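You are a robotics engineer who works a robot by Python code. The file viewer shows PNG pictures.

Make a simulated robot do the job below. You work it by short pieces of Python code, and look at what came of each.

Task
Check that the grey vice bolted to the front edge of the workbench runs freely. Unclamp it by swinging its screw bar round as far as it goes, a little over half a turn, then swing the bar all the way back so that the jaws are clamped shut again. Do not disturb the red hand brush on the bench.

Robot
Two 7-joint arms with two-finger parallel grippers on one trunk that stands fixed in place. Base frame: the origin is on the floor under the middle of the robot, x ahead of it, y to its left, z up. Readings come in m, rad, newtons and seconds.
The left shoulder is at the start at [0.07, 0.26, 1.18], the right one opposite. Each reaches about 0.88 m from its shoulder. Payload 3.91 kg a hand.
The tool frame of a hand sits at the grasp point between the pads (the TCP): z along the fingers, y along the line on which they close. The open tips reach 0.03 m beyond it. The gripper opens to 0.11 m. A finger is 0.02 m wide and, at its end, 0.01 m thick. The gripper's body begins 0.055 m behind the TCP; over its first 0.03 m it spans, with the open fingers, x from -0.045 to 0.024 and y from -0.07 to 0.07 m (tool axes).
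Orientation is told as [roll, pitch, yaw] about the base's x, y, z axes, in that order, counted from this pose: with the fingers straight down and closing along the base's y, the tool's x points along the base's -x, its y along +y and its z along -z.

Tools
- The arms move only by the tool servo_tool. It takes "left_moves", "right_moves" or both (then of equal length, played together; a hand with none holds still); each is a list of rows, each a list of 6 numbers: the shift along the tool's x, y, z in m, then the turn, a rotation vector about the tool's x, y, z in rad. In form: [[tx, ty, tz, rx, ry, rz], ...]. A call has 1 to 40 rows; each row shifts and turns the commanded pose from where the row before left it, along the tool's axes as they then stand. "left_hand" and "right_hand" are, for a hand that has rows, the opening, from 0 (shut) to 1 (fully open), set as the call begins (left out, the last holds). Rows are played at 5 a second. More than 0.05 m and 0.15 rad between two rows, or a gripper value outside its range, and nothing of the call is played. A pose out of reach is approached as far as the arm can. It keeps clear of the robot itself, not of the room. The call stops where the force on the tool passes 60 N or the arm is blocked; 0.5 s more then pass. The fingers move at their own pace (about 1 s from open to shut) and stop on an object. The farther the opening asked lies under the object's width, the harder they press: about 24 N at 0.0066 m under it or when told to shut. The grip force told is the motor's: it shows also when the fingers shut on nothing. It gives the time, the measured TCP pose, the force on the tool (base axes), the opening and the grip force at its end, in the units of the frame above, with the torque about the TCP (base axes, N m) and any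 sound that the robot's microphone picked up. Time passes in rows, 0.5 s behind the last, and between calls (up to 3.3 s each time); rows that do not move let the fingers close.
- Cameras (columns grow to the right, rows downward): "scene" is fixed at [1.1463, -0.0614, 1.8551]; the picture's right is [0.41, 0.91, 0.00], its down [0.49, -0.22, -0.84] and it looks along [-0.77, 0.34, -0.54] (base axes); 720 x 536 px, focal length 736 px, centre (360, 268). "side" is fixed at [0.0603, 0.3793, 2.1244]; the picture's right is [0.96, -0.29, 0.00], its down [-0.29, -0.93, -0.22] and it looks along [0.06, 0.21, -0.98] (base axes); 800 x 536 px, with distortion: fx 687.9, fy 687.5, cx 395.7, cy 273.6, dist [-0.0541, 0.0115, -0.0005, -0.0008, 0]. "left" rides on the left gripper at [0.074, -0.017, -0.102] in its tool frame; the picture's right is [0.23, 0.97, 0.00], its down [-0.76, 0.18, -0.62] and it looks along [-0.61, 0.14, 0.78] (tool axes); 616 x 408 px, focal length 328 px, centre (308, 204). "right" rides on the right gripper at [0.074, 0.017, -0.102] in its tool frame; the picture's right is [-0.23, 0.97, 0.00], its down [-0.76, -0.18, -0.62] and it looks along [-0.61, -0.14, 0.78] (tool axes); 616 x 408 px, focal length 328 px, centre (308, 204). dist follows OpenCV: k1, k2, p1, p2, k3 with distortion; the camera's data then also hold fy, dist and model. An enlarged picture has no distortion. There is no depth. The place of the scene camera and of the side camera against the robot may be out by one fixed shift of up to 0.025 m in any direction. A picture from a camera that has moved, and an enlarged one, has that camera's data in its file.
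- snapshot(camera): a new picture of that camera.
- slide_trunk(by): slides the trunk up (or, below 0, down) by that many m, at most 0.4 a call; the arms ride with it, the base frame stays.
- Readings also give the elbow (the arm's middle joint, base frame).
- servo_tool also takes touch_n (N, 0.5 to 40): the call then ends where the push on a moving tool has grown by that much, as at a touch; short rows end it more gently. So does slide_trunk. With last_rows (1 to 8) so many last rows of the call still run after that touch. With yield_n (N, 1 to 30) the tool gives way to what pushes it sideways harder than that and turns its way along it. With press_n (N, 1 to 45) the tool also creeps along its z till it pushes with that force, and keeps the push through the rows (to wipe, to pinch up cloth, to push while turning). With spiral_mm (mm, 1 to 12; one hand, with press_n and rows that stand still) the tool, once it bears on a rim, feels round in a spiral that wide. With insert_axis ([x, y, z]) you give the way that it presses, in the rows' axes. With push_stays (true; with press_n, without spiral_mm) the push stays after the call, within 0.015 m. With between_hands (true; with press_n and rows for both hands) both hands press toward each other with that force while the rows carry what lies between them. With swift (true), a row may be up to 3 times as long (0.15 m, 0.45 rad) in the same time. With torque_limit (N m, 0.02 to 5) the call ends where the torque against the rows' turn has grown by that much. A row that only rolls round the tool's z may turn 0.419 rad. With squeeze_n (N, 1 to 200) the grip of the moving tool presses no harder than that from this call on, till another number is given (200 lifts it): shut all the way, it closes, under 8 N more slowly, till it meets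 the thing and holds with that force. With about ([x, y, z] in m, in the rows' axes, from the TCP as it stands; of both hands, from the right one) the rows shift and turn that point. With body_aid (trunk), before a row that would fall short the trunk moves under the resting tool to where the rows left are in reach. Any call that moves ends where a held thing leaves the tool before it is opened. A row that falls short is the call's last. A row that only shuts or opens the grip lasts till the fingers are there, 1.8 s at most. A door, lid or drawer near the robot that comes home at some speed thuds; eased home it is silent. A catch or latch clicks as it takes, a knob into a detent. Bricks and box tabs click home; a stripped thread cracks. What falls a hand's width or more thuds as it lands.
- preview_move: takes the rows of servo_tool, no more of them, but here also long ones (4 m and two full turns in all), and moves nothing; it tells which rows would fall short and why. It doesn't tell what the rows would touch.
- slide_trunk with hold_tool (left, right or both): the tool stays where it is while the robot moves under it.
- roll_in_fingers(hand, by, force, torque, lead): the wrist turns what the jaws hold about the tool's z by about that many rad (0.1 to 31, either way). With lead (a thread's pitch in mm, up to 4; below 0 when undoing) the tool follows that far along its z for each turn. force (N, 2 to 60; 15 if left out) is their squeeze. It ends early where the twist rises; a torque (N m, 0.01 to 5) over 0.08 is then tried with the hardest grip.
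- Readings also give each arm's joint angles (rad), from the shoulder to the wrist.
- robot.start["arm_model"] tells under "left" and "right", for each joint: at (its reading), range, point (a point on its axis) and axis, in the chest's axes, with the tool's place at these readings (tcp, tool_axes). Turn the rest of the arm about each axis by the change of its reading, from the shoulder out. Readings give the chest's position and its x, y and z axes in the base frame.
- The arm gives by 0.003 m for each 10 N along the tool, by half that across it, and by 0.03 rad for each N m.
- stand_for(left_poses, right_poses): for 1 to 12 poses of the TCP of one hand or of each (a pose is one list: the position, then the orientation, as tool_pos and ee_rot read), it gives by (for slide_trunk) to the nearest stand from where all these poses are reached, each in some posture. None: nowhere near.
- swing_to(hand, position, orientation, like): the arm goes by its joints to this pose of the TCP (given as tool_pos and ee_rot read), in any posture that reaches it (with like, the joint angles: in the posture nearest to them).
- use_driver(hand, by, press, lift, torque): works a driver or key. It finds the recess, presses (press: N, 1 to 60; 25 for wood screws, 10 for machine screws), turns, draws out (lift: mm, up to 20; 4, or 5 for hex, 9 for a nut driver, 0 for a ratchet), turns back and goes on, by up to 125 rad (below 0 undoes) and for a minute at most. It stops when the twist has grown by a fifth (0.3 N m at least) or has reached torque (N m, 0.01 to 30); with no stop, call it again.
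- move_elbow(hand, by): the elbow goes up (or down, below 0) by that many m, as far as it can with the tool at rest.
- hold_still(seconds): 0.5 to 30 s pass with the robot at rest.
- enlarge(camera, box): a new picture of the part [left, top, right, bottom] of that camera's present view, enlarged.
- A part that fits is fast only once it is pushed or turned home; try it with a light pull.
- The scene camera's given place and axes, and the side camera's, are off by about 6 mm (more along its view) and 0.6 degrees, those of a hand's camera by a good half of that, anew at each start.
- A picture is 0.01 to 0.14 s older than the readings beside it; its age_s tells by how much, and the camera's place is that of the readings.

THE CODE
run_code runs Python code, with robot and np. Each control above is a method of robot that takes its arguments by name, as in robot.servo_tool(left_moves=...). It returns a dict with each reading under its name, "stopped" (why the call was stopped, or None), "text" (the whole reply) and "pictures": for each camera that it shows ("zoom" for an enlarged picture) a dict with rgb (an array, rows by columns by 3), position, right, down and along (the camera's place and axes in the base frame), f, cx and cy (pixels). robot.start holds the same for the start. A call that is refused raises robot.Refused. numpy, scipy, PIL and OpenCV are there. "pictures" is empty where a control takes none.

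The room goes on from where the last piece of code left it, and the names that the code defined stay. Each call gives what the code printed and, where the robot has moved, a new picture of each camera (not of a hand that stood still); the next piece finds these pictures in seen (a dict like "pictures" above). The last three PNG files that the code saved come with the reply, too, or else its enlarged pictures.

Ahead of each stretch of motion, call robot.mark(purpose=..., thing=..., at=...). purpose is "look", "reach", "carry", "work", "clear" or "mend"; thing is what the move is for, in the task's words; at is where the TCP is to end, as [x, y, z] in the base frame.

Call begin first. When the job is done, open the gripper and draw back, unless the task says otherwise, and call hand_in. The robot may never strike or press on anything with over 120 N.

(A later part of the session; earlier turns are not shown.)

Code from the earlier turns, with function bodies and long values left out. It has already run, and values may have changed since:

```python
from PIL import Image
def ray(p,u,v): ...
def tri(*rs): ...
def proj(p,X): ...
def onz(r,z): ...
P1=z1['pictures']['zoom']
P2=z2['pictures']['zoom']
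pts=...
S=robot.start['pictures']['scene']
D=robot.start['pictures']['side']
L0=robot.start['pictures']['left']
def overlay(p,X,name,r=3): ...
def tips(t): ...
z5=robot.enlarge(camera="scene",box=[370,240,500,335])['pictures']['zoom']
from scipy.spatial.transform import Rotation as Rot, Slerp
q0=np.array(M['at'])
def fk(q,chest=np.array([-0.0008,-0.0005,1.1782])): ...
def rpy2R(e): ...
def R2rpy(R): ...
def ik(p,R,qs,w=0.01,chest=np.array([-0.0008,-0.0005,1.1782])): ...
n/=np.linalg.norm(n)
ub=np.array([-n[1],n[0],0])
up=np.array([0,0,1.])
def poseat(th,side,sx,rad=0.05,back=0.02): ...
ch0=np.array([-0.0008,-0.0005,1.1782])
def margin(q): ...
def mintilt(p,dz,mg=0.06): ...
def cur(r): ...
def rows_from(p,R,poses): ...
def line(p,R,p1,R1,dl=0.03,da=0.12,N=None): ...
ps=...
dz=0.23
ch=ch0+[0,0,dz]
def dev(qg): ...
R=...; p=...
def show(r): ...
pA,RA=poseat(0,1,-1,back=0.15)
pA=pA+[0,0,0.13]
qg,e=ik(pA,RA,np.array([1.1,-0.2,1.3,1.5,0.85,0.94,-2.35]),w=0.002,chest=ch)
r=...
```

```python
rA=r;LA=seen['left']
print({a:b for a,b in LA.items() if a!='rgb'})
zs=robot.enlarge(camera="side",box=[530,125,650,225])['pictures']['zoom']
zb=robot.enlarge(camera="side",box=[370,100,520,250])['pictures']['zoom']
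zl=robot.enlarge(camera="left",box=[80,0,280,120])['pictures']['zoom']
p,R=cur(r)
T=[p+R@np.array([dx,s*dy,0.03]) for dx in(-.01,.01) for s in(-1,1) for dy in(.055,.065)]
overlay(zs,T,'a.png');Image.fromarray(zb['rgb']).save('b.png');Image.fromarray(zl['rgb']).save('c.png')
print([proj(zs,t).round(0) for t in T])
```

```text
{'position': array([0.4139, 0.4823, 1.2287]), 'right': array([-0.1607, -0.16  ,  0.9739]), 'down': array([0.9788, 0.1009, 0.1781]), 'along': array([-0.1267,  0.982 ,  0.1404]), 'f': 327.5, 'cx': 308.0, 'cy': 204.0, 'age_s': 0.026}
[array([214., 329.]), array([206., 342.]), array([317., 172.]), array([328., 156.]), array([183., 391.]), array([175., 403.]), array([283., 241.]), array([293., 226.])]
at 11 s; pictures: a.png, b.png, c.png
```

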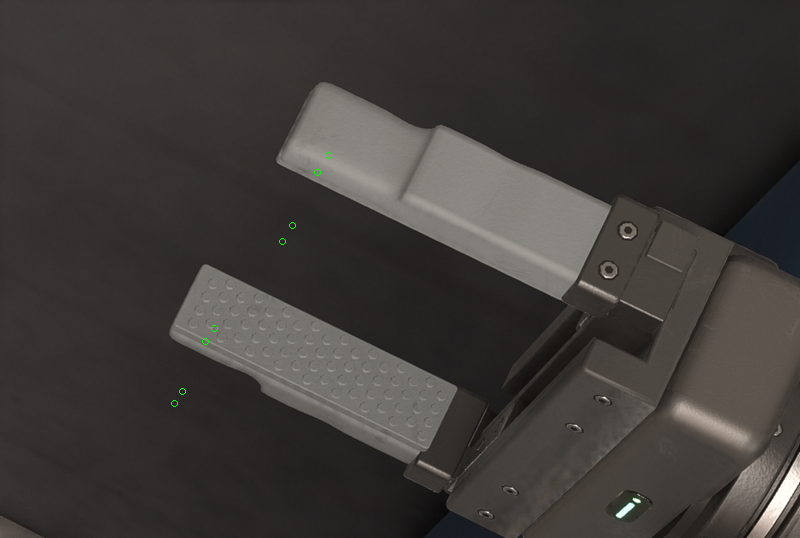

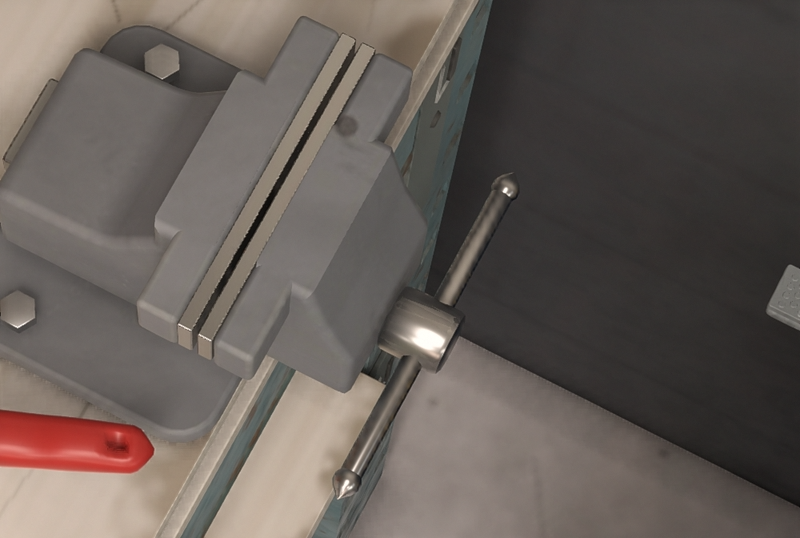

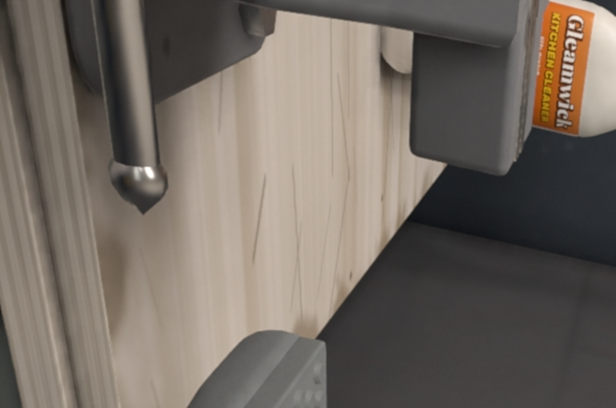

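```python
def shifted(p,s):
    q=dict(p);q['position']=p['position']+s;return q
def camshift(p,X,du,dv):
    dep=(X-p['position'])@p['along'];return -(du*p['right']+dv*p['down'])*dep/p['f']
sD=(camshift(zs,T[0],-9,-65)+camshift(zs,T[6],-7,-78))/2
sS=camshift(z5,np.array([0.378,0.45,1.19]),16,-55)
print(sD,sS)
P1c=shifted(P1,sS);zbc=shifted(zb,sD);P2c=shifted(P2,sD)
bR=tri(ray(P1c,533,449),ray(zbc,506,187));bL=tri(ray(P1c,126,369),ray(zbc,346,483));print(bR,bL)
print('3 cams',tri(ray(P1c,533,449),ray(zbc,506,187),ray(zl,139,180)))
print('side+hand',tri(ray(zbc,506,187),ray(zl,139,180)))
print('mid',(bR[0]+bL[0])/2,'dir',(bR[0]-bL[0])/np.linalg.norm(bR[0]-bL[0]),np.linalg.norm(bR[0]-bL[0]))
for k,(a,b) in pts.items():
    x=tri(ray(P1c,*a),ray(P2c,*b));print(k,x[0],round(x[1][0],4),round(x[0]@n,4),round(x[0]@ub,4))
print([proj(LA,t).round(0) for t in T])
```

```text
[-0.0032 -0.0175 -0.004 ] [ 0.0057 -0.0074 -0.0128]
(array([0.2992, 0.7285, 1.1105]), [np.float64(0.00022828611614407538), np.float64(0.00022828611614425677)]) (array([0.1911, 0.6205, 1.1109]), [np.float64(0.00014088469352138575), np.float64(0.0001408846935215292)])
3 cams (array([0.2997, 0.7284, 1.1117]), [np.float64(0.0010277937638047312), np.float64(0.0007078128751137575), np.float64(0.0013861603222674822)])
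side+hand (array([0.2997, 0.7287, 1.1123]), [np.float64(0.0009450461717219404), np.float64(0.0009450461717218655)])
mid [0.2451 0.6745 1.1107] dir [ 0.7074  0.7068 -0.0027] 0.1528084070845528
ballR [0.299  0.7286 1.1103] 0.0001 -0.2997 0.7283
hubface [0.2537 0.6675 1.1109] 0.0007 -0.2889 0.653
boltR [0.1743 0.842  1.0851] 0.0005 -0.468 0.7213
boltL [0.0788 0.746  1.0863] 0.0005 -0.4685 0.5859
jawR_front [0.246  0.7758 1.1896] 0.0007 -0.3705 0.7246
jawL_front [0.1454 0.6748 1.1897] 0.0004 -0.371 0.5821
jawR_back [0.2395 0.7823 1.1892] 0.0003 -0.3797 0.7247
jawL_back [0.1389 0.6818 1.1895] 0.0001 -0.3806 0.5825
[array([184., 149.]), array([161., 145.]), array([408., 193.]), array([427., 196.]), array([184., 108.]), array([159., 103.]), array([426., 159.]), array([446., 163.])]
at 11 s; pictures: none, as the robot has not moved
```

```python
n=np.array([0.7078,-0.7064,0]);n/=np.linalg.norm(n);zin=-n;ub=np.array([-n[1],n[0],0])
C=np.array([0.2455,0.6746,1.1113])
RAD=0.052
p,R=cur(r);pB,RB=poseat(0,1,-1,rad=RAD,back=0.06)
rows=rows_from(p,R,line(p,R,pB,RB,dl=0.022))
pv=robot.preview_move(left_moves=rows);print(pv['text'])
if 'short' not in pv['text']:
    robot.mark(purpose="reach",thing="screw bar of the grey vice",at=[float(v) for v in poseat(0,1,-1,rad=RAD,back=0.018)[0]])
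    r=robot.servo_tool(left_moves=rows,left_hand=0.35);show(r);print(pB,R2rpy(RB))
```

```text
every row is in reach
None t 13.6
   left_tool_pos [0.3243, 0.6687, 1.1109]
   left_ee_rot [1.569, -0.001, 0.789]
   left_force [0.0, -0.4, -0.3]
   left_wrist_torque [0.0, -0.03, 0.02]
   left_opening 0.0388
   left_grasp_force 0.0
   left_joint angles [0.965, -0.073, 1.471, 1.363, 0.78, 0.843, -2.129]
   left_elbow [0.3848, 0.2605, 1.1973]
   chest position [0.0009, -0.0001, 1.409]
[0.3247 0.669  1.1113] [1.5708 0.     0.7864]
at 14 s; pictures: scene, left, side
```

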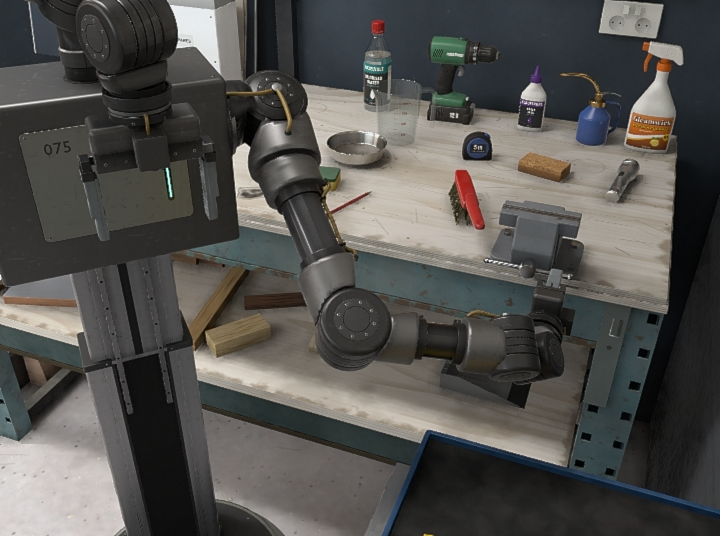

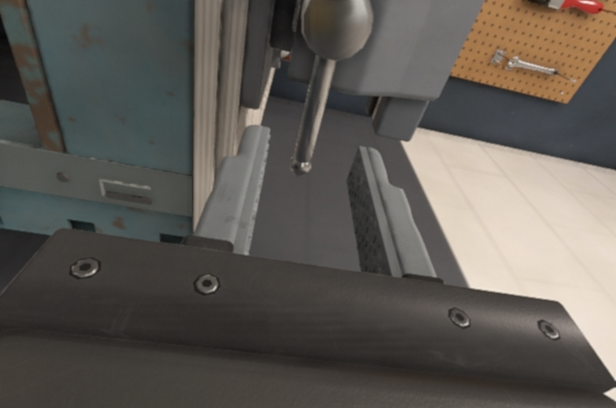

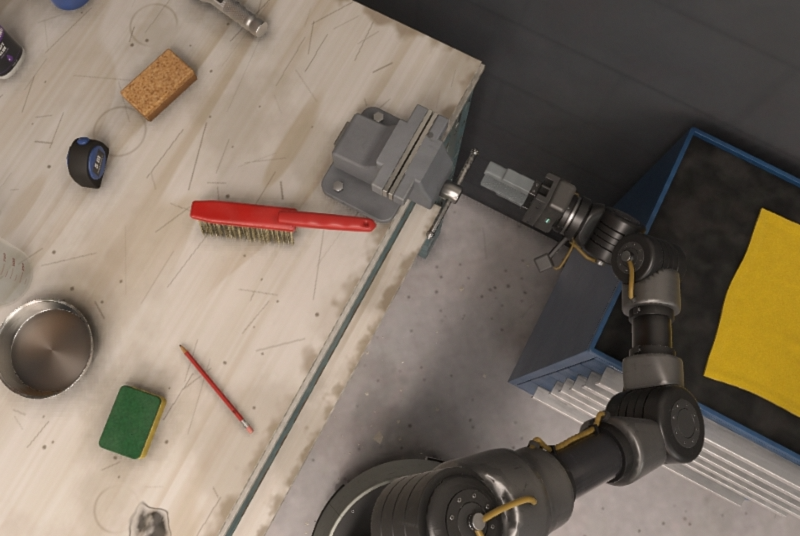

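```python
LB=seen['left']
zl2=robot.enlarge(camera="left",box=[180,0,480,200])['pictures']['zoom']
zb2=robot.enlarge(camera="side",box=[400,130,540,250])['pictures']['zoom']
p,R=cur(r)
T=[p+R@np.array([dx,s*dy,0.03]) for dx in(-.01,.01) for s in(-1,1) for dy in(.0194,.0294)]
X=[C+ub*0.0764,C+n*0.012,C+ub*0.016,C-ub*0.0764]
overlay(zl2,T+X,'a.png');overlay(shifted(zb2,sD),T+X,'b.png')
print([proj(zl2,x) for x in X])
for uv in((407,288),(379,347),(456,312),(435,372)):
    x=onz(ray(zbc,*uv),1.1113);print(uv,(x-C)@n,(x-C)@ub)
```

```text
[array([242.2077, 334.7993]), array([319.9567,  48.3831]), array([297.107 , 114.8018]), array([ 460.8818, -541.4927])]
(407, 288) -0.01721001738585901 0.013740643955583262
(379, 347) -0.015652030686232266 -0.016000380674705567
(456, 312) 0.006598858511848486 0.013903261115210354
(435, 372) 0.01089814809019621 -0.014758184105452737
at 14 s; pictures: a.png, b.png
```

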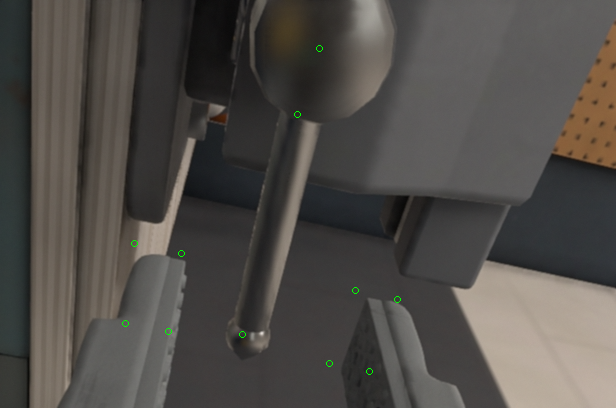

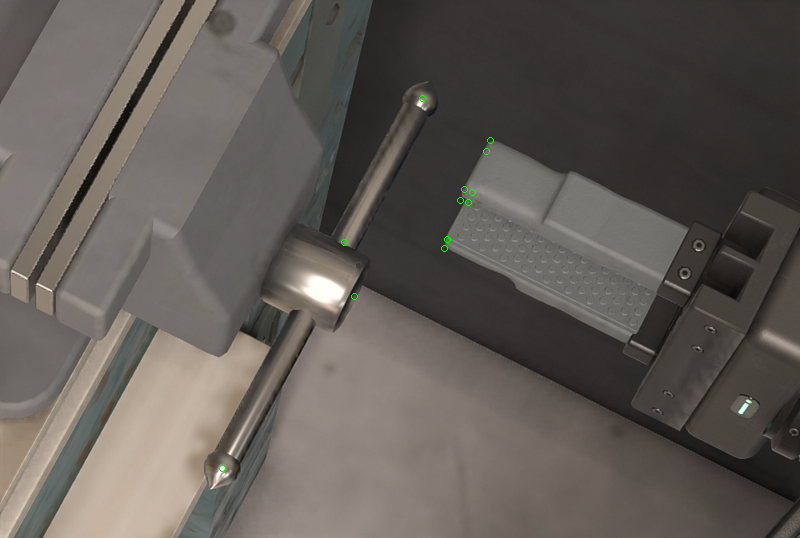

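```python
C=np.array([0.2452,0.6746,1.1110])
pG,RG=poseat(0,1,-1,rad=RAD,back=0.02)
p,R=cur(r)
robot.mark(purpose="reach",thing="screw bar of the grey vice",at=[float(v) for v in pG])
r=robot.servo_tool(left_moves=rows_from(p,R,line(p,R,pG,RG,N=4)));show(r)
if r['stopped'] is None and np.linalg.norm(r['left_force'])<4:
    r=robot.servo_tool(left_moves=[[0]*6],left_hand=0);show(r)
print(pG,R2rpy(RG))
p,R=cur(r)
print(robot.preview_move(left_moves=rows_from(p,R,[poseat(t,1,-1,rad=RAD) for t in np.linspace(0,-3.9,40)[1:]]))['text'])
zl3=robot.enlarge(camera="left",box=[180,0,480,200])['pictures']['zoom']
zb3=robot.enlarge(camera="side",box=[370,100,520,250])['pictures']['zoom']
Image.fromarray(zl3['rgb']).save('a.png');Image.fromarray(zb3['rgb']).save('b.png')
```

```text
None t 14.9
   left_tool_pos [0.2954, 0.6979, 1.111]
   left_ee_rot [1.572, 0.002, 0.789]
   left_force [-0.7, -0.8, -0.1]
   left_wrist_torque [0.0, -0.01, 0.0]
   left_opening 0.0388
   left_grasp_force 0.0
   left_joint angles [0.92, -0.017, 1.457, 1.389, 0.764, 0.754, -2.154]
   left_elbow [0.371, 0.2828, 1.1831]
   chest position [0.001, -0.0001, 1.409]
None t 16.4
   left_tool_pos [0.2952, 0.6981, 1.1113]
   left_ee_rot [1.574, 0.004, 0.787]
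   left_force [-2.0, -0.9, 0.3]
   left_wrist_torque [0.07, -0.03, -0.06]
   left_opening 0.0098
   left_grasp_force 23.7
   left_joint angles [0.916, -0.019, 1.457, 1.386, 0.764, 0.757, -2.15]
   left_elbow [0.3754, 0.2822, 1.1822]
   chest position [0.001, 0.0003, 1.409]
[0.2961 0.6973 1.111 ] [1.5708 0.     0.7864]
every row is in reach
at 16 s; pictures: scene, left, side, a.png, b.png
```

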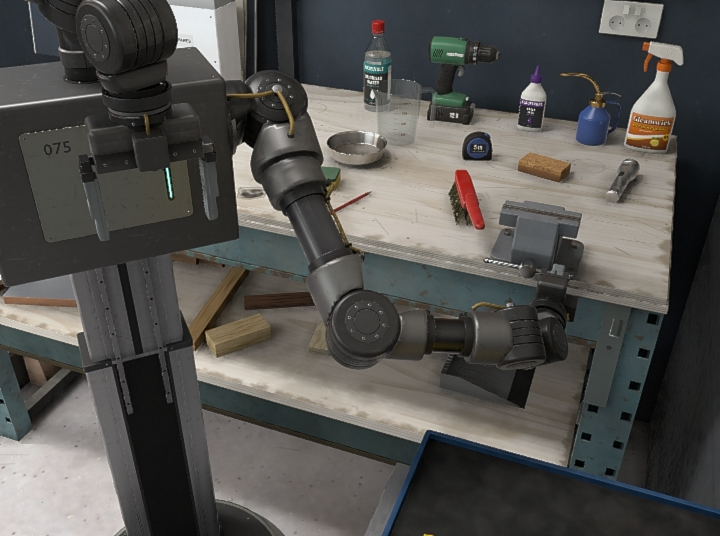

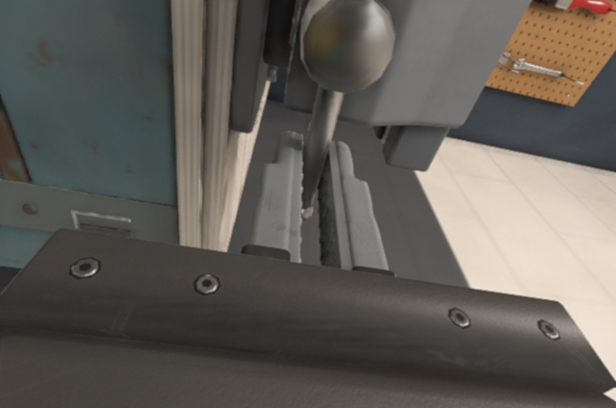

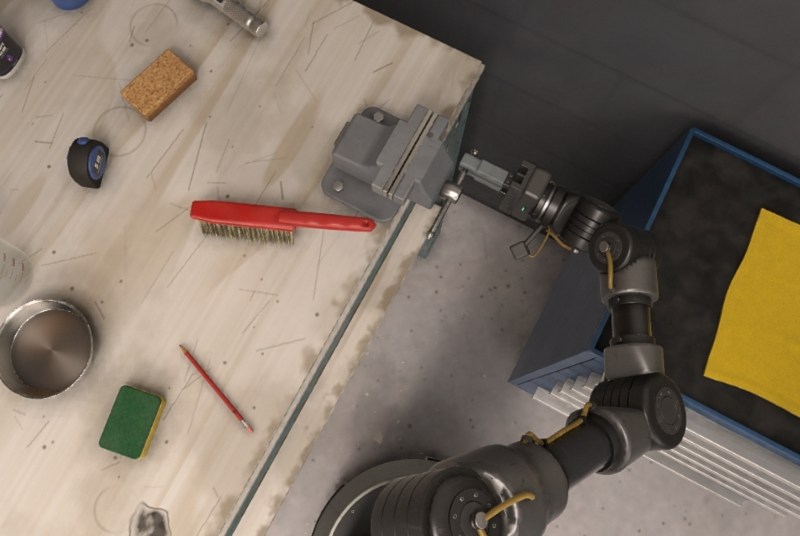

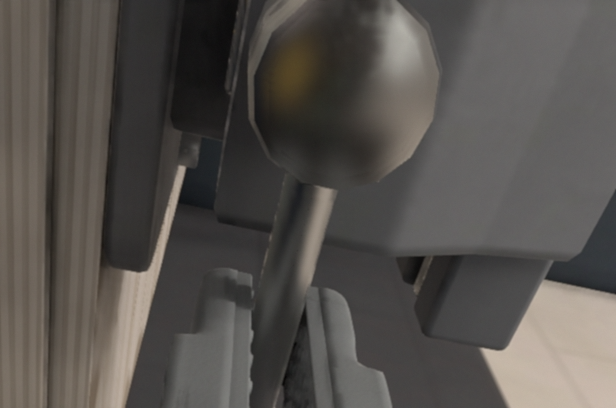

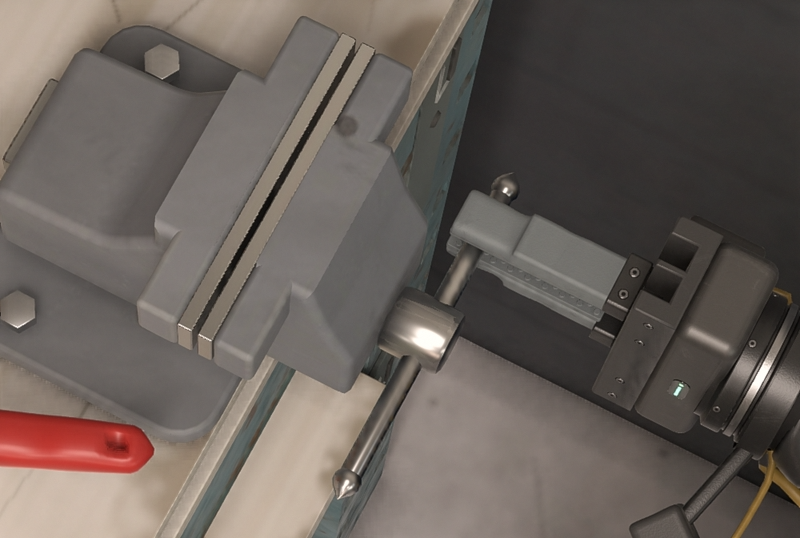

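```python
TH=[0.0]
def st(r):
    p,R=cur(r);d=p-C
    a=np.arctan2(d[2],d@ub);a=a+2*np.pi*np.round((TH[0]-a)/(2*np.pi))
    er=np.cos(a)*ub+np.sin(a)*up;et=-np.sin(a)*ub+np.cos(a)*up
    roll=np.arctan2(-R[2,0],-R[:,0]@ub);F=np.array(r['left_force'])
    print(r['stopped'],'| ang %.1f roll %.1f rad %.4f back %.4f | Fr %.1f Ft %.1f Fn %.1f Tn %.2f | open %.4f'%(np.degrees(a),np.degrees(roll),d@er,d@n,F@er,F@et,F@n,np.array(r['left_wrist_torque'])@n,r['left_opening']),r['left_joint angles'],r['left_elbow'])
    for l in r['text'].splitlines():
        if 'sound' in l or 'hear' in l:print(l)
    return a
def look():
    a=robot.enlarge(camera="left",box=[180,0,480,200])['pictures']['zoom']
    b=robot.enlarge(camera="side",box=[370,100,520,250])['pictures']['zoom']
    Image.fromarray(a['rgb']).save('a.png');Image.fromarray(b['rgb']).save('b.png');return a,b
robot.mark(purpose="work",thing="screw bar of the grey vice: unclamp",at=[float(v) for v in poseat(-3.4,1,-1,rad=RAD)[0]])
r=robot.servo_tool(left_moves=[[0,0,0,0,0,-0.04]]*2+[[0,0,0,0,0,-0.09]]*10,about=[RAD,0,0.02],touch_n=25)
TH[0]=1;st(r);print(r['text']);_=look()
```

```text
stopped in row 6 (left hand): the force on the tool changed by as much as was asked; the commanded pose now lies on the row's line, as far along as the tool got | ang -0.1 roll 10.5 rad 0.0513 back 0.0183 | Fr 1.6 Ft -3.0 Fn -1.4 Tn -0.42 | open 0.0135 [0.956, -0.037, 1.508, 1.438, 0.695, 0.73, -2.026] [0.3809, 0.2779, 1.194]
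time_s: 18.1
left_tool_pos: [0.2944, 0.698, 1.1109]
left_ee_rot: [1.535, -0.183, 0.795]
left_force: [0.1, 2.1, -3.0]
left_wrist_torque: [-0.44, 0.16, -0.12]
left_opening: 0.0135
left_grasp_force: 24.4
left_joint angles: [0.956, -0.037, 1.508, 1.438, 0.695, 0.73, -2.026]
left_elbow: [0.3809, 0.2779, 1.194]
right_tool_pos: [0.3883, 0.0265, 1.4516]
right_ee_rot: [-0.001, 0.0, 0.0]
right_force: [-0.1, 0.4, 0.0]
right_wrist_torque: [-0.04, -0.01, 0.0]
right_opening: 0.1101
right_grasp_force: 0.1
right_joint angles: [2.756, -0.072, -2.107, 1.761, -0.606, 1.037, -2.67]
right_elbow: [0.2275, -0.208, 1.7522]
left joints allow a turn about the tool's z of: [1.222, -5.76]
trunk travel left (down, up): [-0.919, 0.021]
chest position: [0.0017, 0.0031, 1.4087]
chest axes: [[1.0, -0.0001, -0.0011], [0.0001, 1.0, -0.002], [0.0011, 0.002, 1.0]]
stopped in row 6 (left hand): the force on the tool changed by as much as was asked; the commanded pose now lies on the row's line, as far along as the tool got
at 18 s; pictures: scene, left, side, a.png, b.png
```

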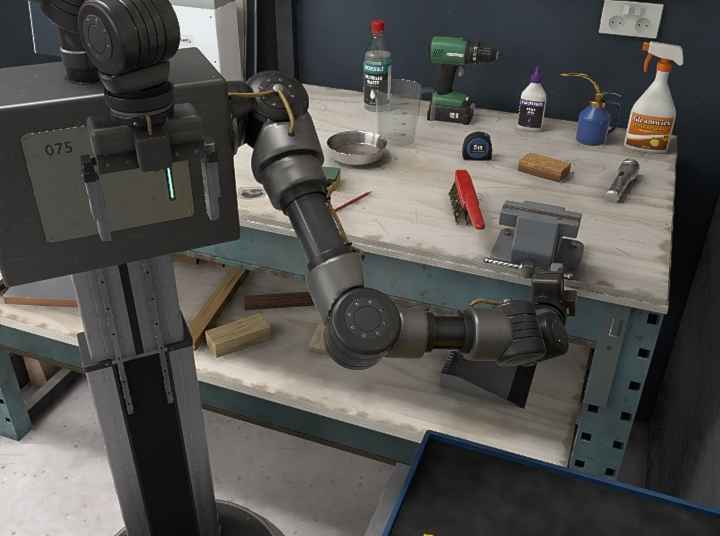

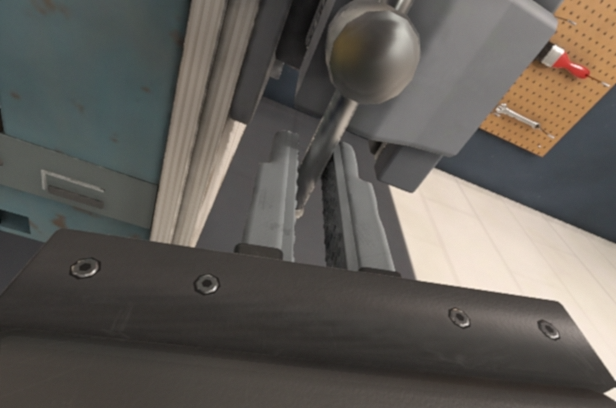

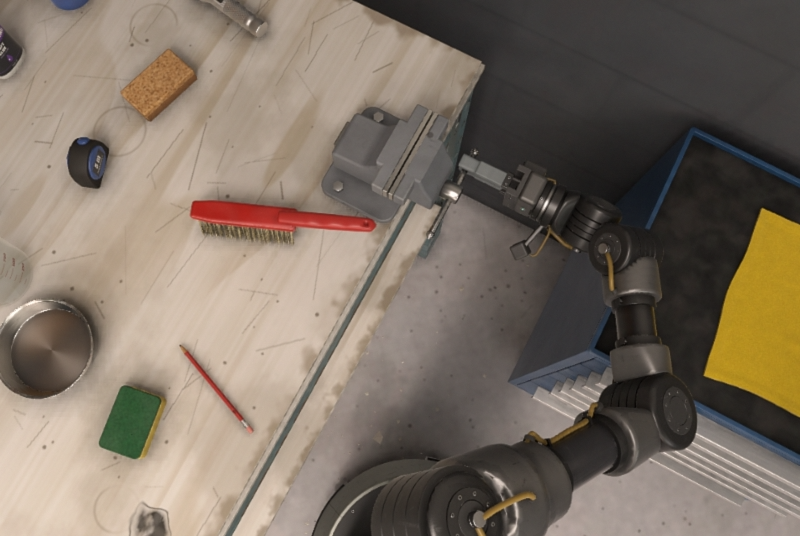

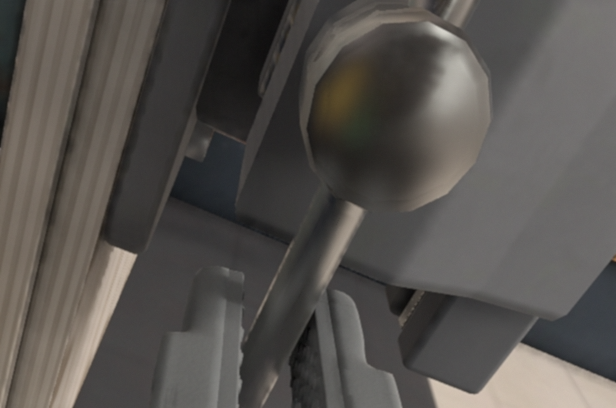

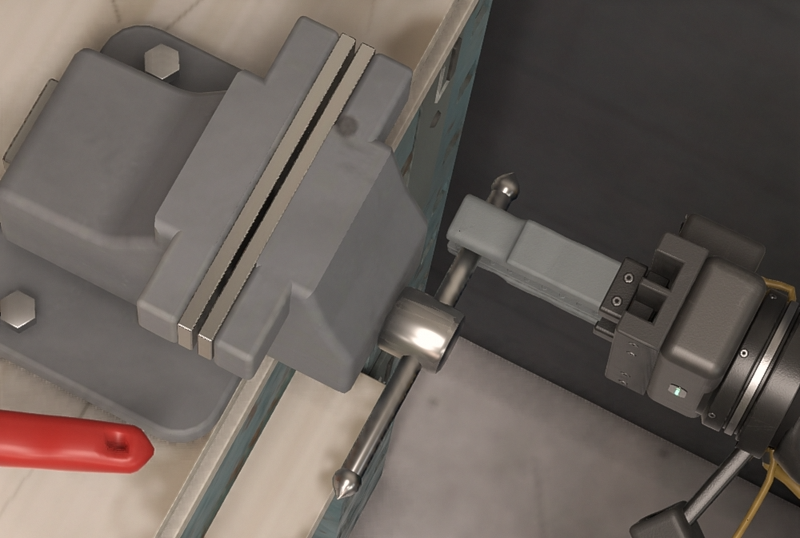

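```python
p,R=cur(r)
poses=line(p,R,*poseat(0,1,-1,rad=RAD,back=0.0188),N=2)+[poseat(t,1,-1,rad=RAD,back=0.0188) for t in (0.03,0.06,0.1,0.15,0.22,0.3,0.39,0.48,0.57,0.65)]
rows=rows_from(p,R,poses)
print(robot.preview_move(left_moves=rows)['text'])
robot.mark(purpose="work",thing="screw bar of the grey vice: unclamp",at=[float(v) for v in poses[-1][0]])
r=robot.servo_tool(left_moves=rows,touch_n=18)
TH[0]=0;st(r);_=look()
```

```text
every row is in reach
None | ang -35.2 roll -35.8 rad 0.0512 back 0.0201 | Fr 3.4 Ft 1.9 Fn 0.2 Tn 0.16 | open 0.0099 [0.833, -0.01, 1.386, 1.316, 0.918, 0.737, -2.613] [0.3548, 0.2872, 1.1561]
at 21 s; pictures: scene, left, side, a.png, b.png
```

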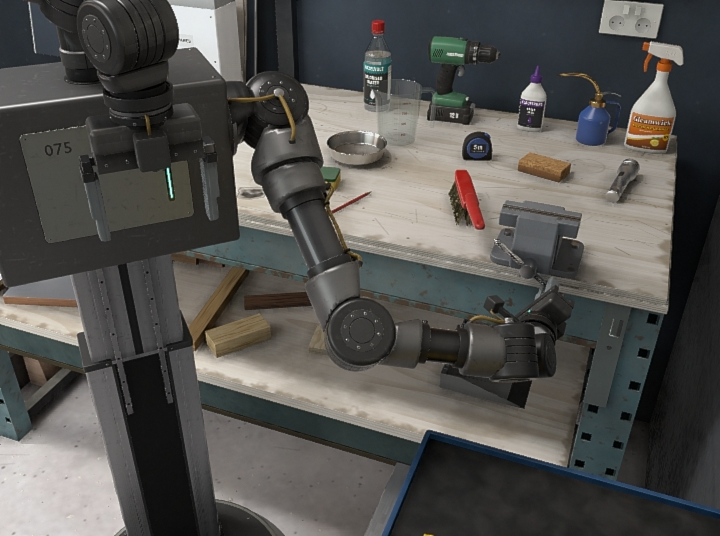

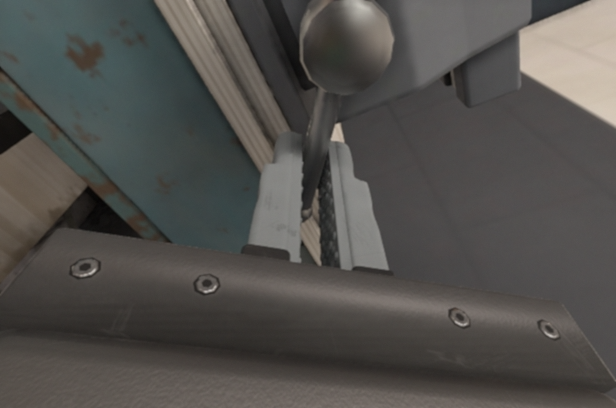

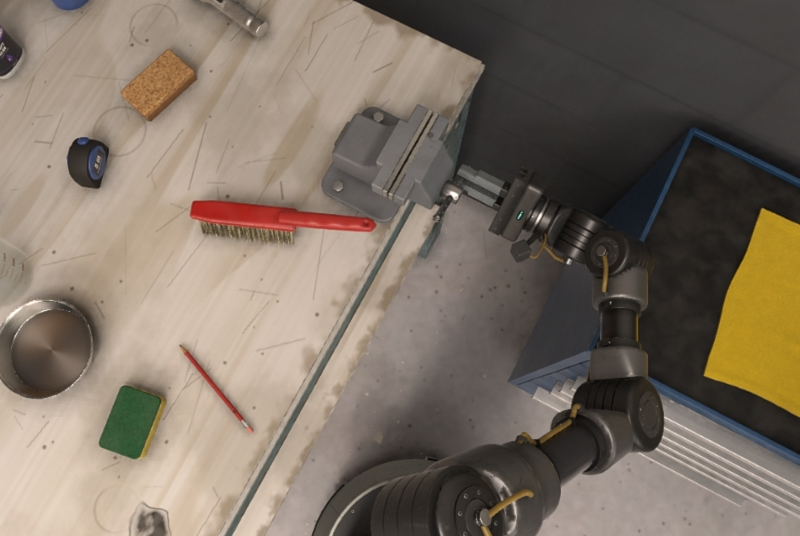

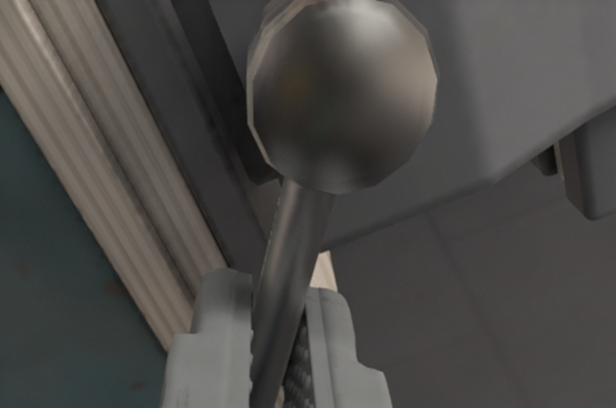

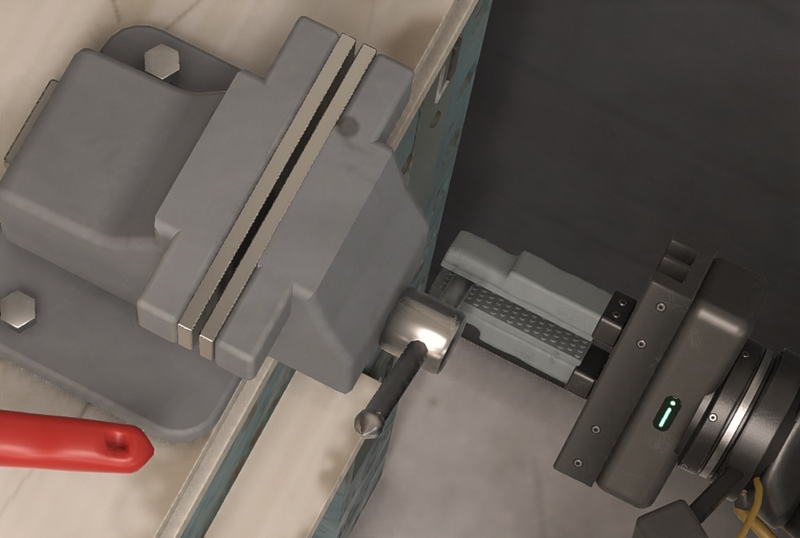

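```python
def onplane(rr,off=0.0):
    o,d=rr;x=o+d*((C+n*off-o)@n)/(d@n);return x
def angof(x): d=x-C;return round(np.degrees(np.arctan2(d[2],d@ub)),1),round(np.hypot(d[2],d@ub),4)
print(angof(onplane(ray(zbc,369,424),0.0004)),angof(onplane(ray(shifted(S,sS),497,242),0.0004)))
a0=np.radians(144.5)
p,R=cur(r);p1,R1=poseat(-a0,1,-1,rad=RAD,back=0.0203)
Rrel=Rot.from_matrix(R.T@R1@Rot.from_rotvec([0,0,np.pi]).as_matrix()).as_rotvec()
poses=[(p,R),(p+n*0.012,R),(p+n*0.026,R)]
N=22
for s in np.linspace(0,1,N+1)[1:]:
    poses.append((p+(p1-p)*s+n*(0.028+0.012*np.sin(np.pi*s)**0.5 if s<1 else 0.028),R@Rot.from_rotvec(Rrel*s).as_matrix()@Rot.from_rotvec([0,0,-np.pi*s]).as_matrix()))
poses+=[(p1+n*b,R1) for b in(0.02,0.011,0.004,0)]
rows=rows_from(p,R,poses);rows[0]=[0]*6
print(np.abs(np.array(rows)).max(0))
pv=robot.preview_move(left_moves=rows);print(pv['text'])
if 'short' not in pv['text']:
    robot.mark(purpose="reach",thing="other arm of the vice's screw bar",at=[float(v) for v in p1])
    r=robot.servo_tool(left_moves=rows[:1],left_hand=0.33)
    print(r['left_opening'])
    if r['left_opening']>0.03:
        r=robot.servo_tool(left_moves=rows[1:])
    TH[0]=2.5;st(r);_=look()
```

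```text
(np.float64(145.7), np.float64(0.0742)) (np.float64(144.7), np.float64(0.0759))
[0.0047 0.0047 0.014  0.0005 0.0005 0.143 ]
every row is in reach
0.0356
None | ang 146.4 roll 144.1 rad 0.0535 back 0.0202 | Fr -0.6 Ft 0.1 Fn -0.6 Tn -0.00 | open 0.0356 [1.108, -0.234, 1.859, 1.871, 0.183, 0.606, 0.056] [0.4017, 0.2013, 1.2316]
at 28 s; pictures: scene, left, side, a.png, b.png
```

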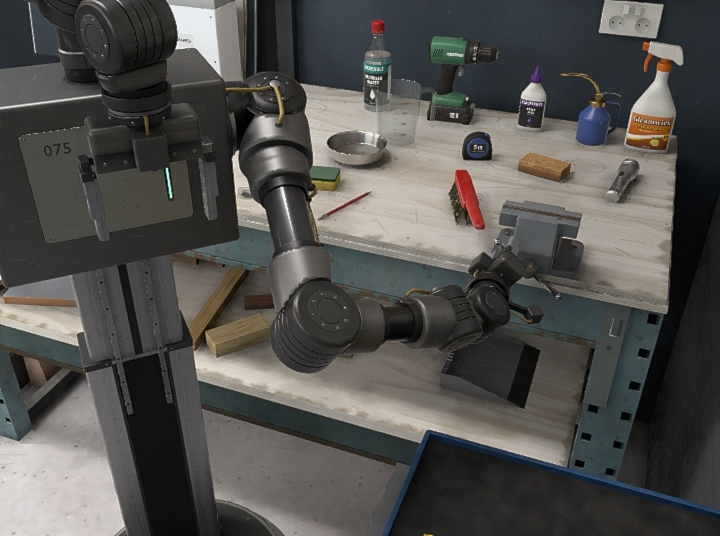

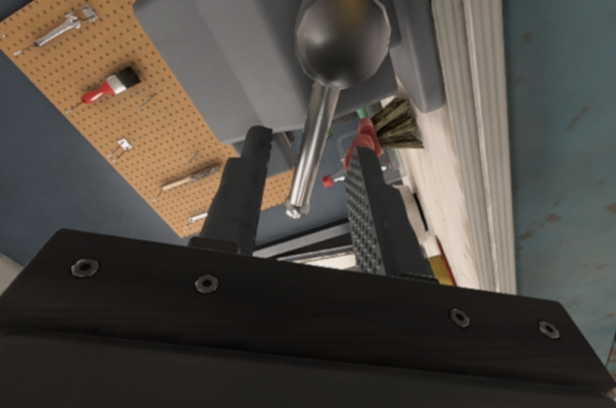

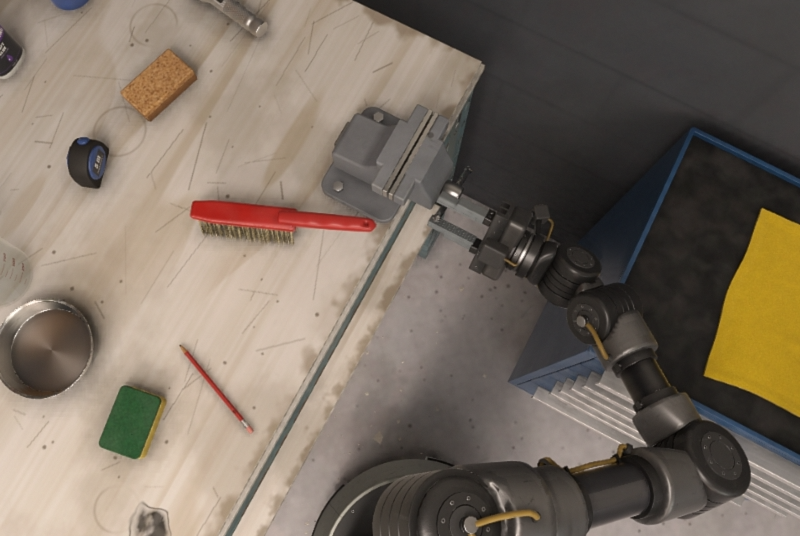

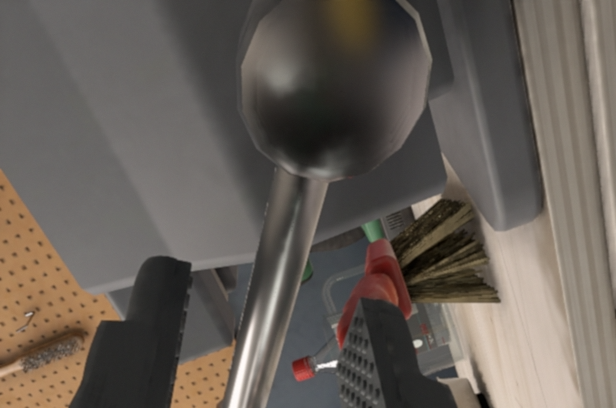

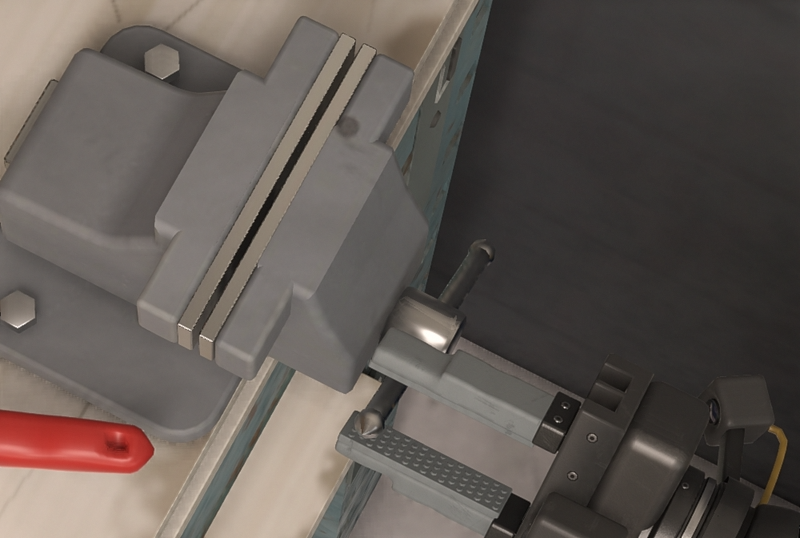

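```python
p,R=cur(r);AB=R.T@(C-p);print(AB);AB=[float(AB[0]),float(AB[1]),0.02]
ax=R.T@zin
def turn(a): return [*map(float,-0.0007*a*ax),*map(float,a*ax)]
rows=[turn(0.05)]+[turn(0.094)]*26+[turn(0.055)]*13
pv=robot.preview_move(left_moves=rows_from(p,R,[poseat(-a0+t,1,-1,rad=RAD) for t in np.linspace(0,3.25,30)[1:]]));print(pv['text'])
r=robot.servo_tool(left_moves=[[0]*6],left_hand=0);st(r)
if 'short' not in pv['text'] and 0.007<r['left_opening']<0.012:
    robot.mark(purpose="work",thing="screw bar of the grey vice: unclamp to its stop",at=[float(v) for v in poseat(0.3,1,-1,rad=RAD)[0]])
    r=robot.servo_tool(left_moves=rows,about=AB,touch_n=13)
    TH[0]=0.5;st(r);zo=look()
```

```text
[ 0.0536 -0.0021  0.0198]
every row is in reach
None | ang 145.2 roll 144.5 rad 0.0538 back 0.0207 | Fr 0.0 Ft -4.0 Fn -0.7 Tn 0.25 | open 0.0101 [1.108, -0.232, 1.857, 1.871, 0.182, 0.607, 0.061] [0.4017, 0.2013, 1.2316]
None | ang -39.7 roll -39.4 rad 0.0516 back 0.0245 | Fr 1.9 Ft -5.3 Fn 0.6 Tn 0.27 | open 0.0101 [0.838, -0.014, 1.389, 1.312, 0.925, 0.728, -2.674] [0.3562, 0.2866, 1.1589]
at 37 s; pictures: scene, left, side, a.png, b.png
```

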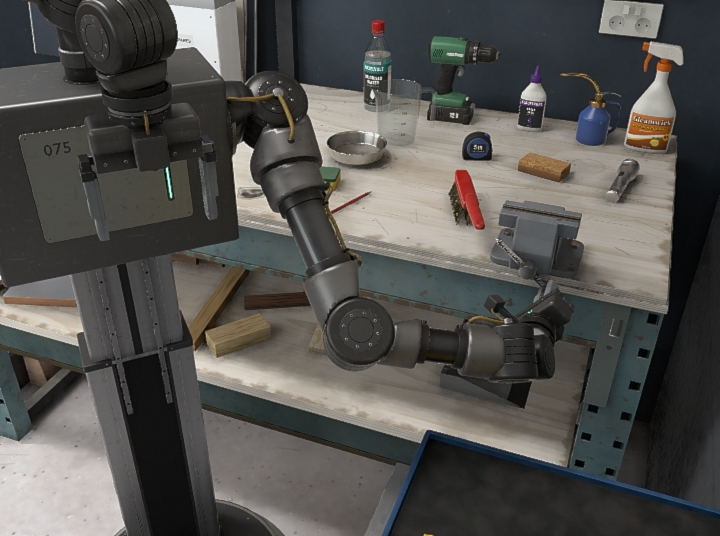

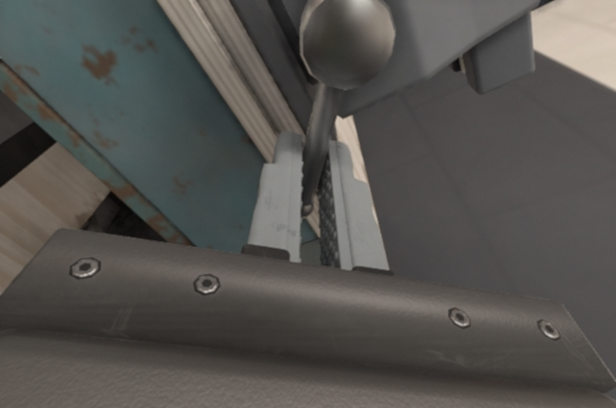

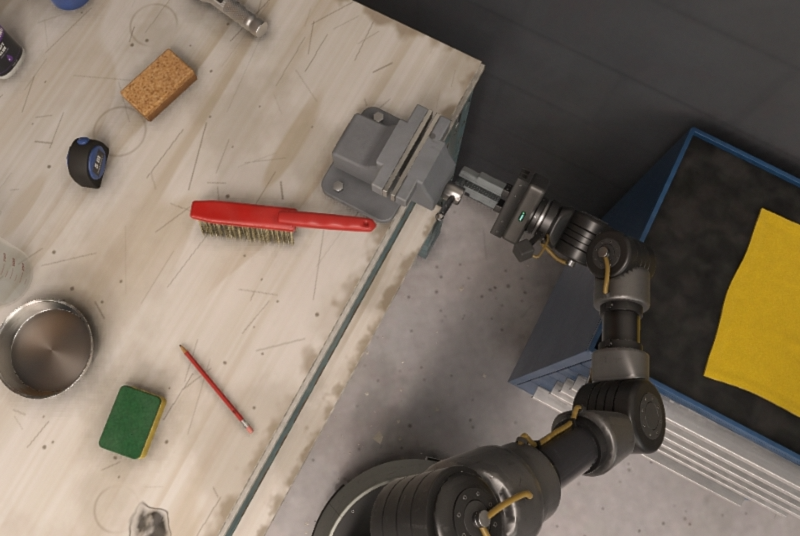

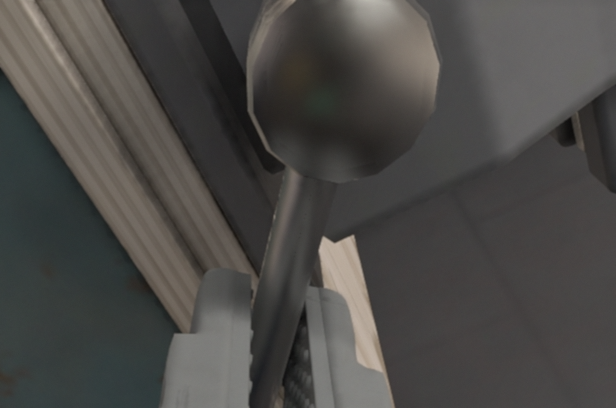

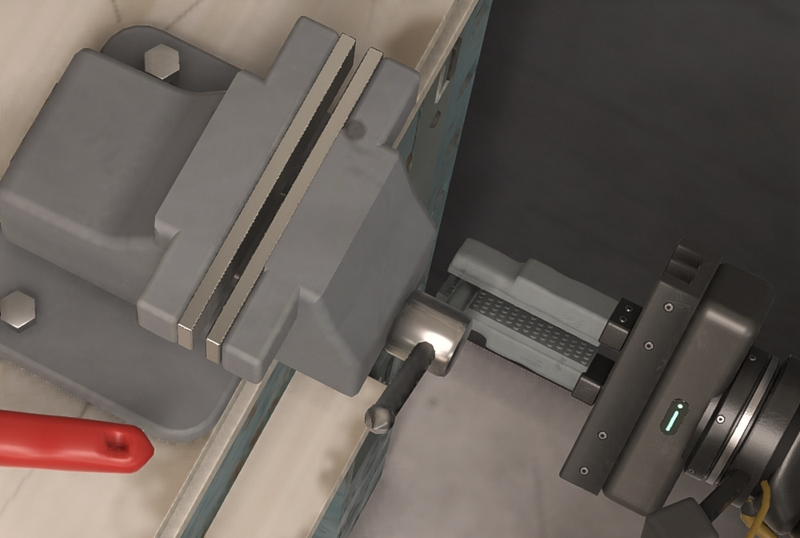

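```python
print([l for l in r['text'].splitlines() if 'allow' in l])
p,R=cur(r)
aN=st(r)
for lim in (0.5,0.45,0.4,0.35,0.3,0.25):
    poses=[(C+Rot.from_rotvec(zin*t).apply(p-C),Rot.from_rotvec(zin*t).as_matrix()@R) for t in np.arange(0.05,lim+.001,0.05)]
    pv=robot.preview_move(left_moves=rows_from(p,R,poses));print(lim,pv['text'])
    if 'short' not in pv['text']:break
def turn(a,lead=0.00095): return [*map(float,-lead*a*ax),*map(float,a*ax)]
robot.mark(purpose="work",thing="screw bar of the grey vice: unclamp to its stop",at=[float(v) for v in poses[-1][0]])
r=robot.servo_tool(left_moves=[turn(0.05)]*len(poses),about=AB,touch_n=14)
TH[0]=-0.8;st(r);zo=look()
```

```text
["left joints allow a turn about the tool's z of: [0.524, -6.283]"]
None | ang -39.7 roll -39.4 rad 0.0516 back 0.0245 | Fr 1.9 Ft -5.3 Fn 0.6 Tn 0.27 | open 0.0101 [0.838, -0.014, 1.389, 1.312, 0.925, 0.728, -2.674] [0.3562, 0.2866, 1.1589]
0.5 every row is in reach
None | ang -67.5 roll -68.1 rad 0.0526 back 0.0241 | Fr 5.0 Ft -5.2 Fn 0.2 Tn 0.28 | open 0.0101 [0.703, -0.007, 1.18, 1.293, 1.197, 0.586, -3.0] [0.3238, 0.2838, 1.1296]
at 40 s; pictures: scene, left, side, a.png, b.png
```

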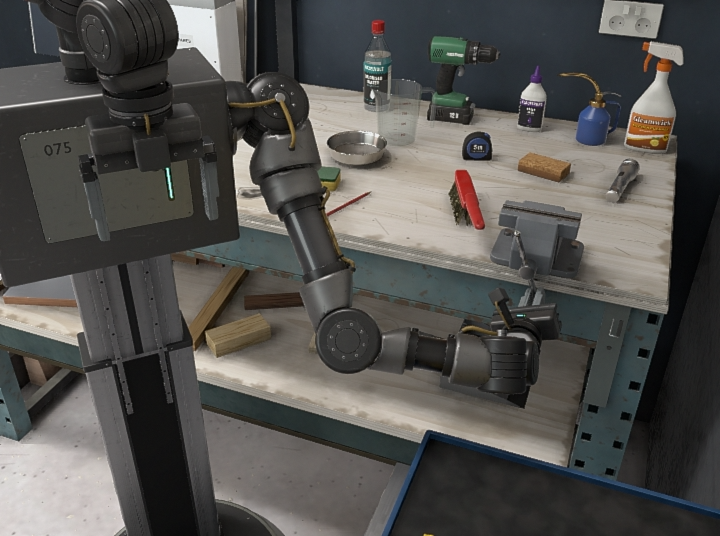

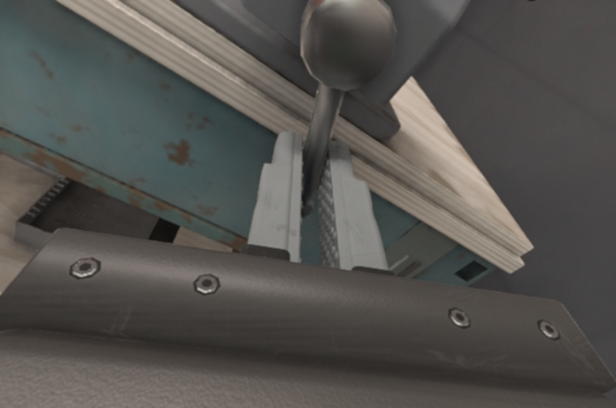

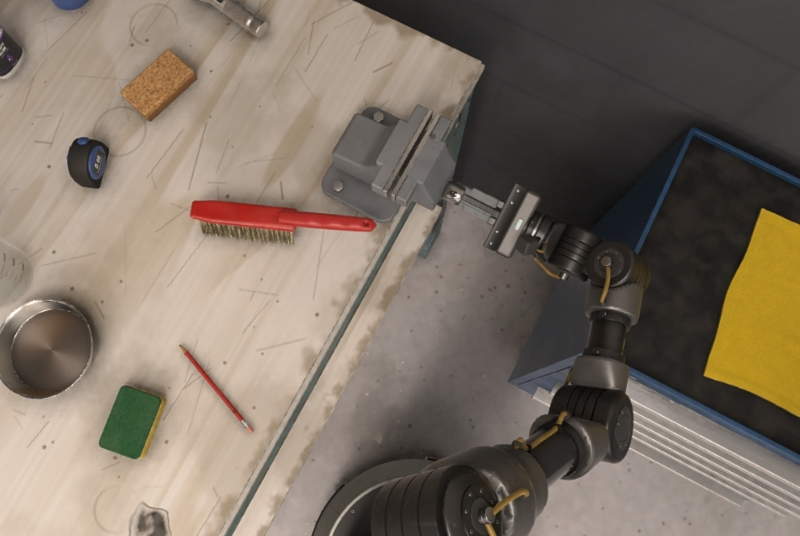

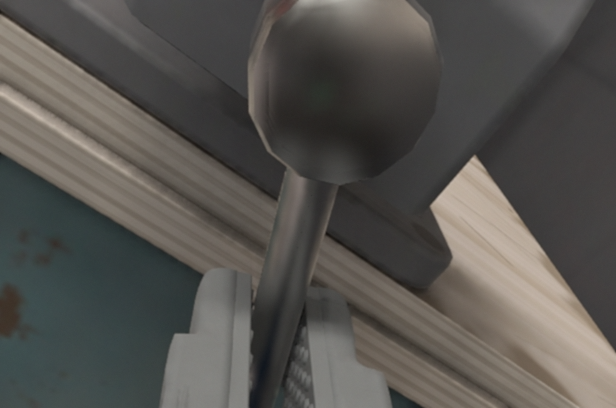

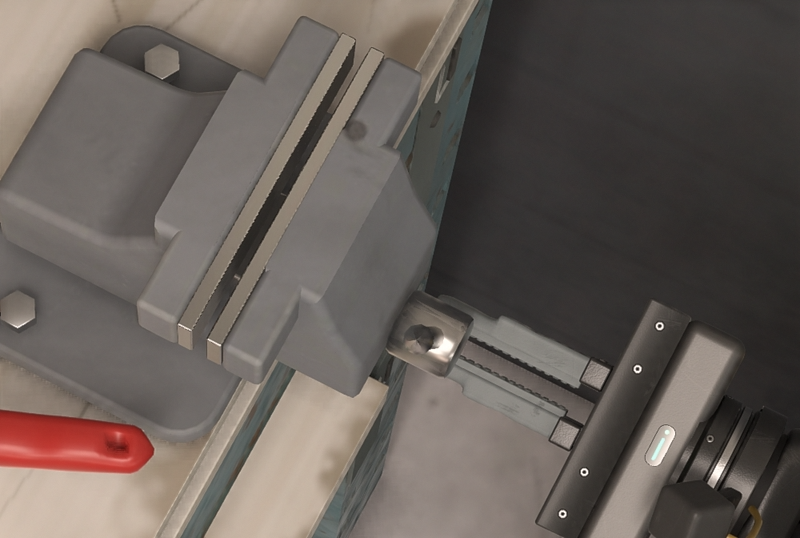

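```python
p,R=cur(r);aN=np.radians(-68);tdir=np.sin(aN)*ub-np.cos(aN)*up
tl=R.T@tdir;print(tl)
pH,RH=p,R
rows=[[*map(float,tl*0.004),0,0,0]]*11
pv=robot.preview_move(left_moves=rows);print(pv['text'])
if 'short' not in pv['text']:
    robot.mark(purpose="work",thing="screw bar of the grey vice: unclamp to its stop",at=[float(v) for v in p+tdir*0.044])
    r=robot.servo_tool(left_moves=[[0]*6],left_hand=0.27);st(r)
    r=robot.servo_tool(left_moves=rows,touch_n=12)
    TH[0]=-1.5;st(r);zo=look()
```

```text
[-0.0025 -1.      0.0026]
every row is in reach
None | ang -67.3 roll -67.9 rad 0.0517 back 0.0236 | Fr 0.7 Ft -0.5 Fn 0.5 Tn -0.01 | open 0.0298 [0.703, -0.007, 1.182, 1.295, 1.197, 0.586, -3.0] [0.3238, 0.2838, 1.1296]
None | ang -106.5 roll -68.8 rad 0.0685 back 0.0249 | Fr -0.3 Ft 1.5 Fn -0.6 Tn 0.00 | open 0.0302 [0.62, -0.086, 1.169, 1.407, 1.199, 0.545, -3.002] [0.2992, 0.2562, 1.1072]
at 44 s; pictures: scene, left, side, a.png, b.png
```

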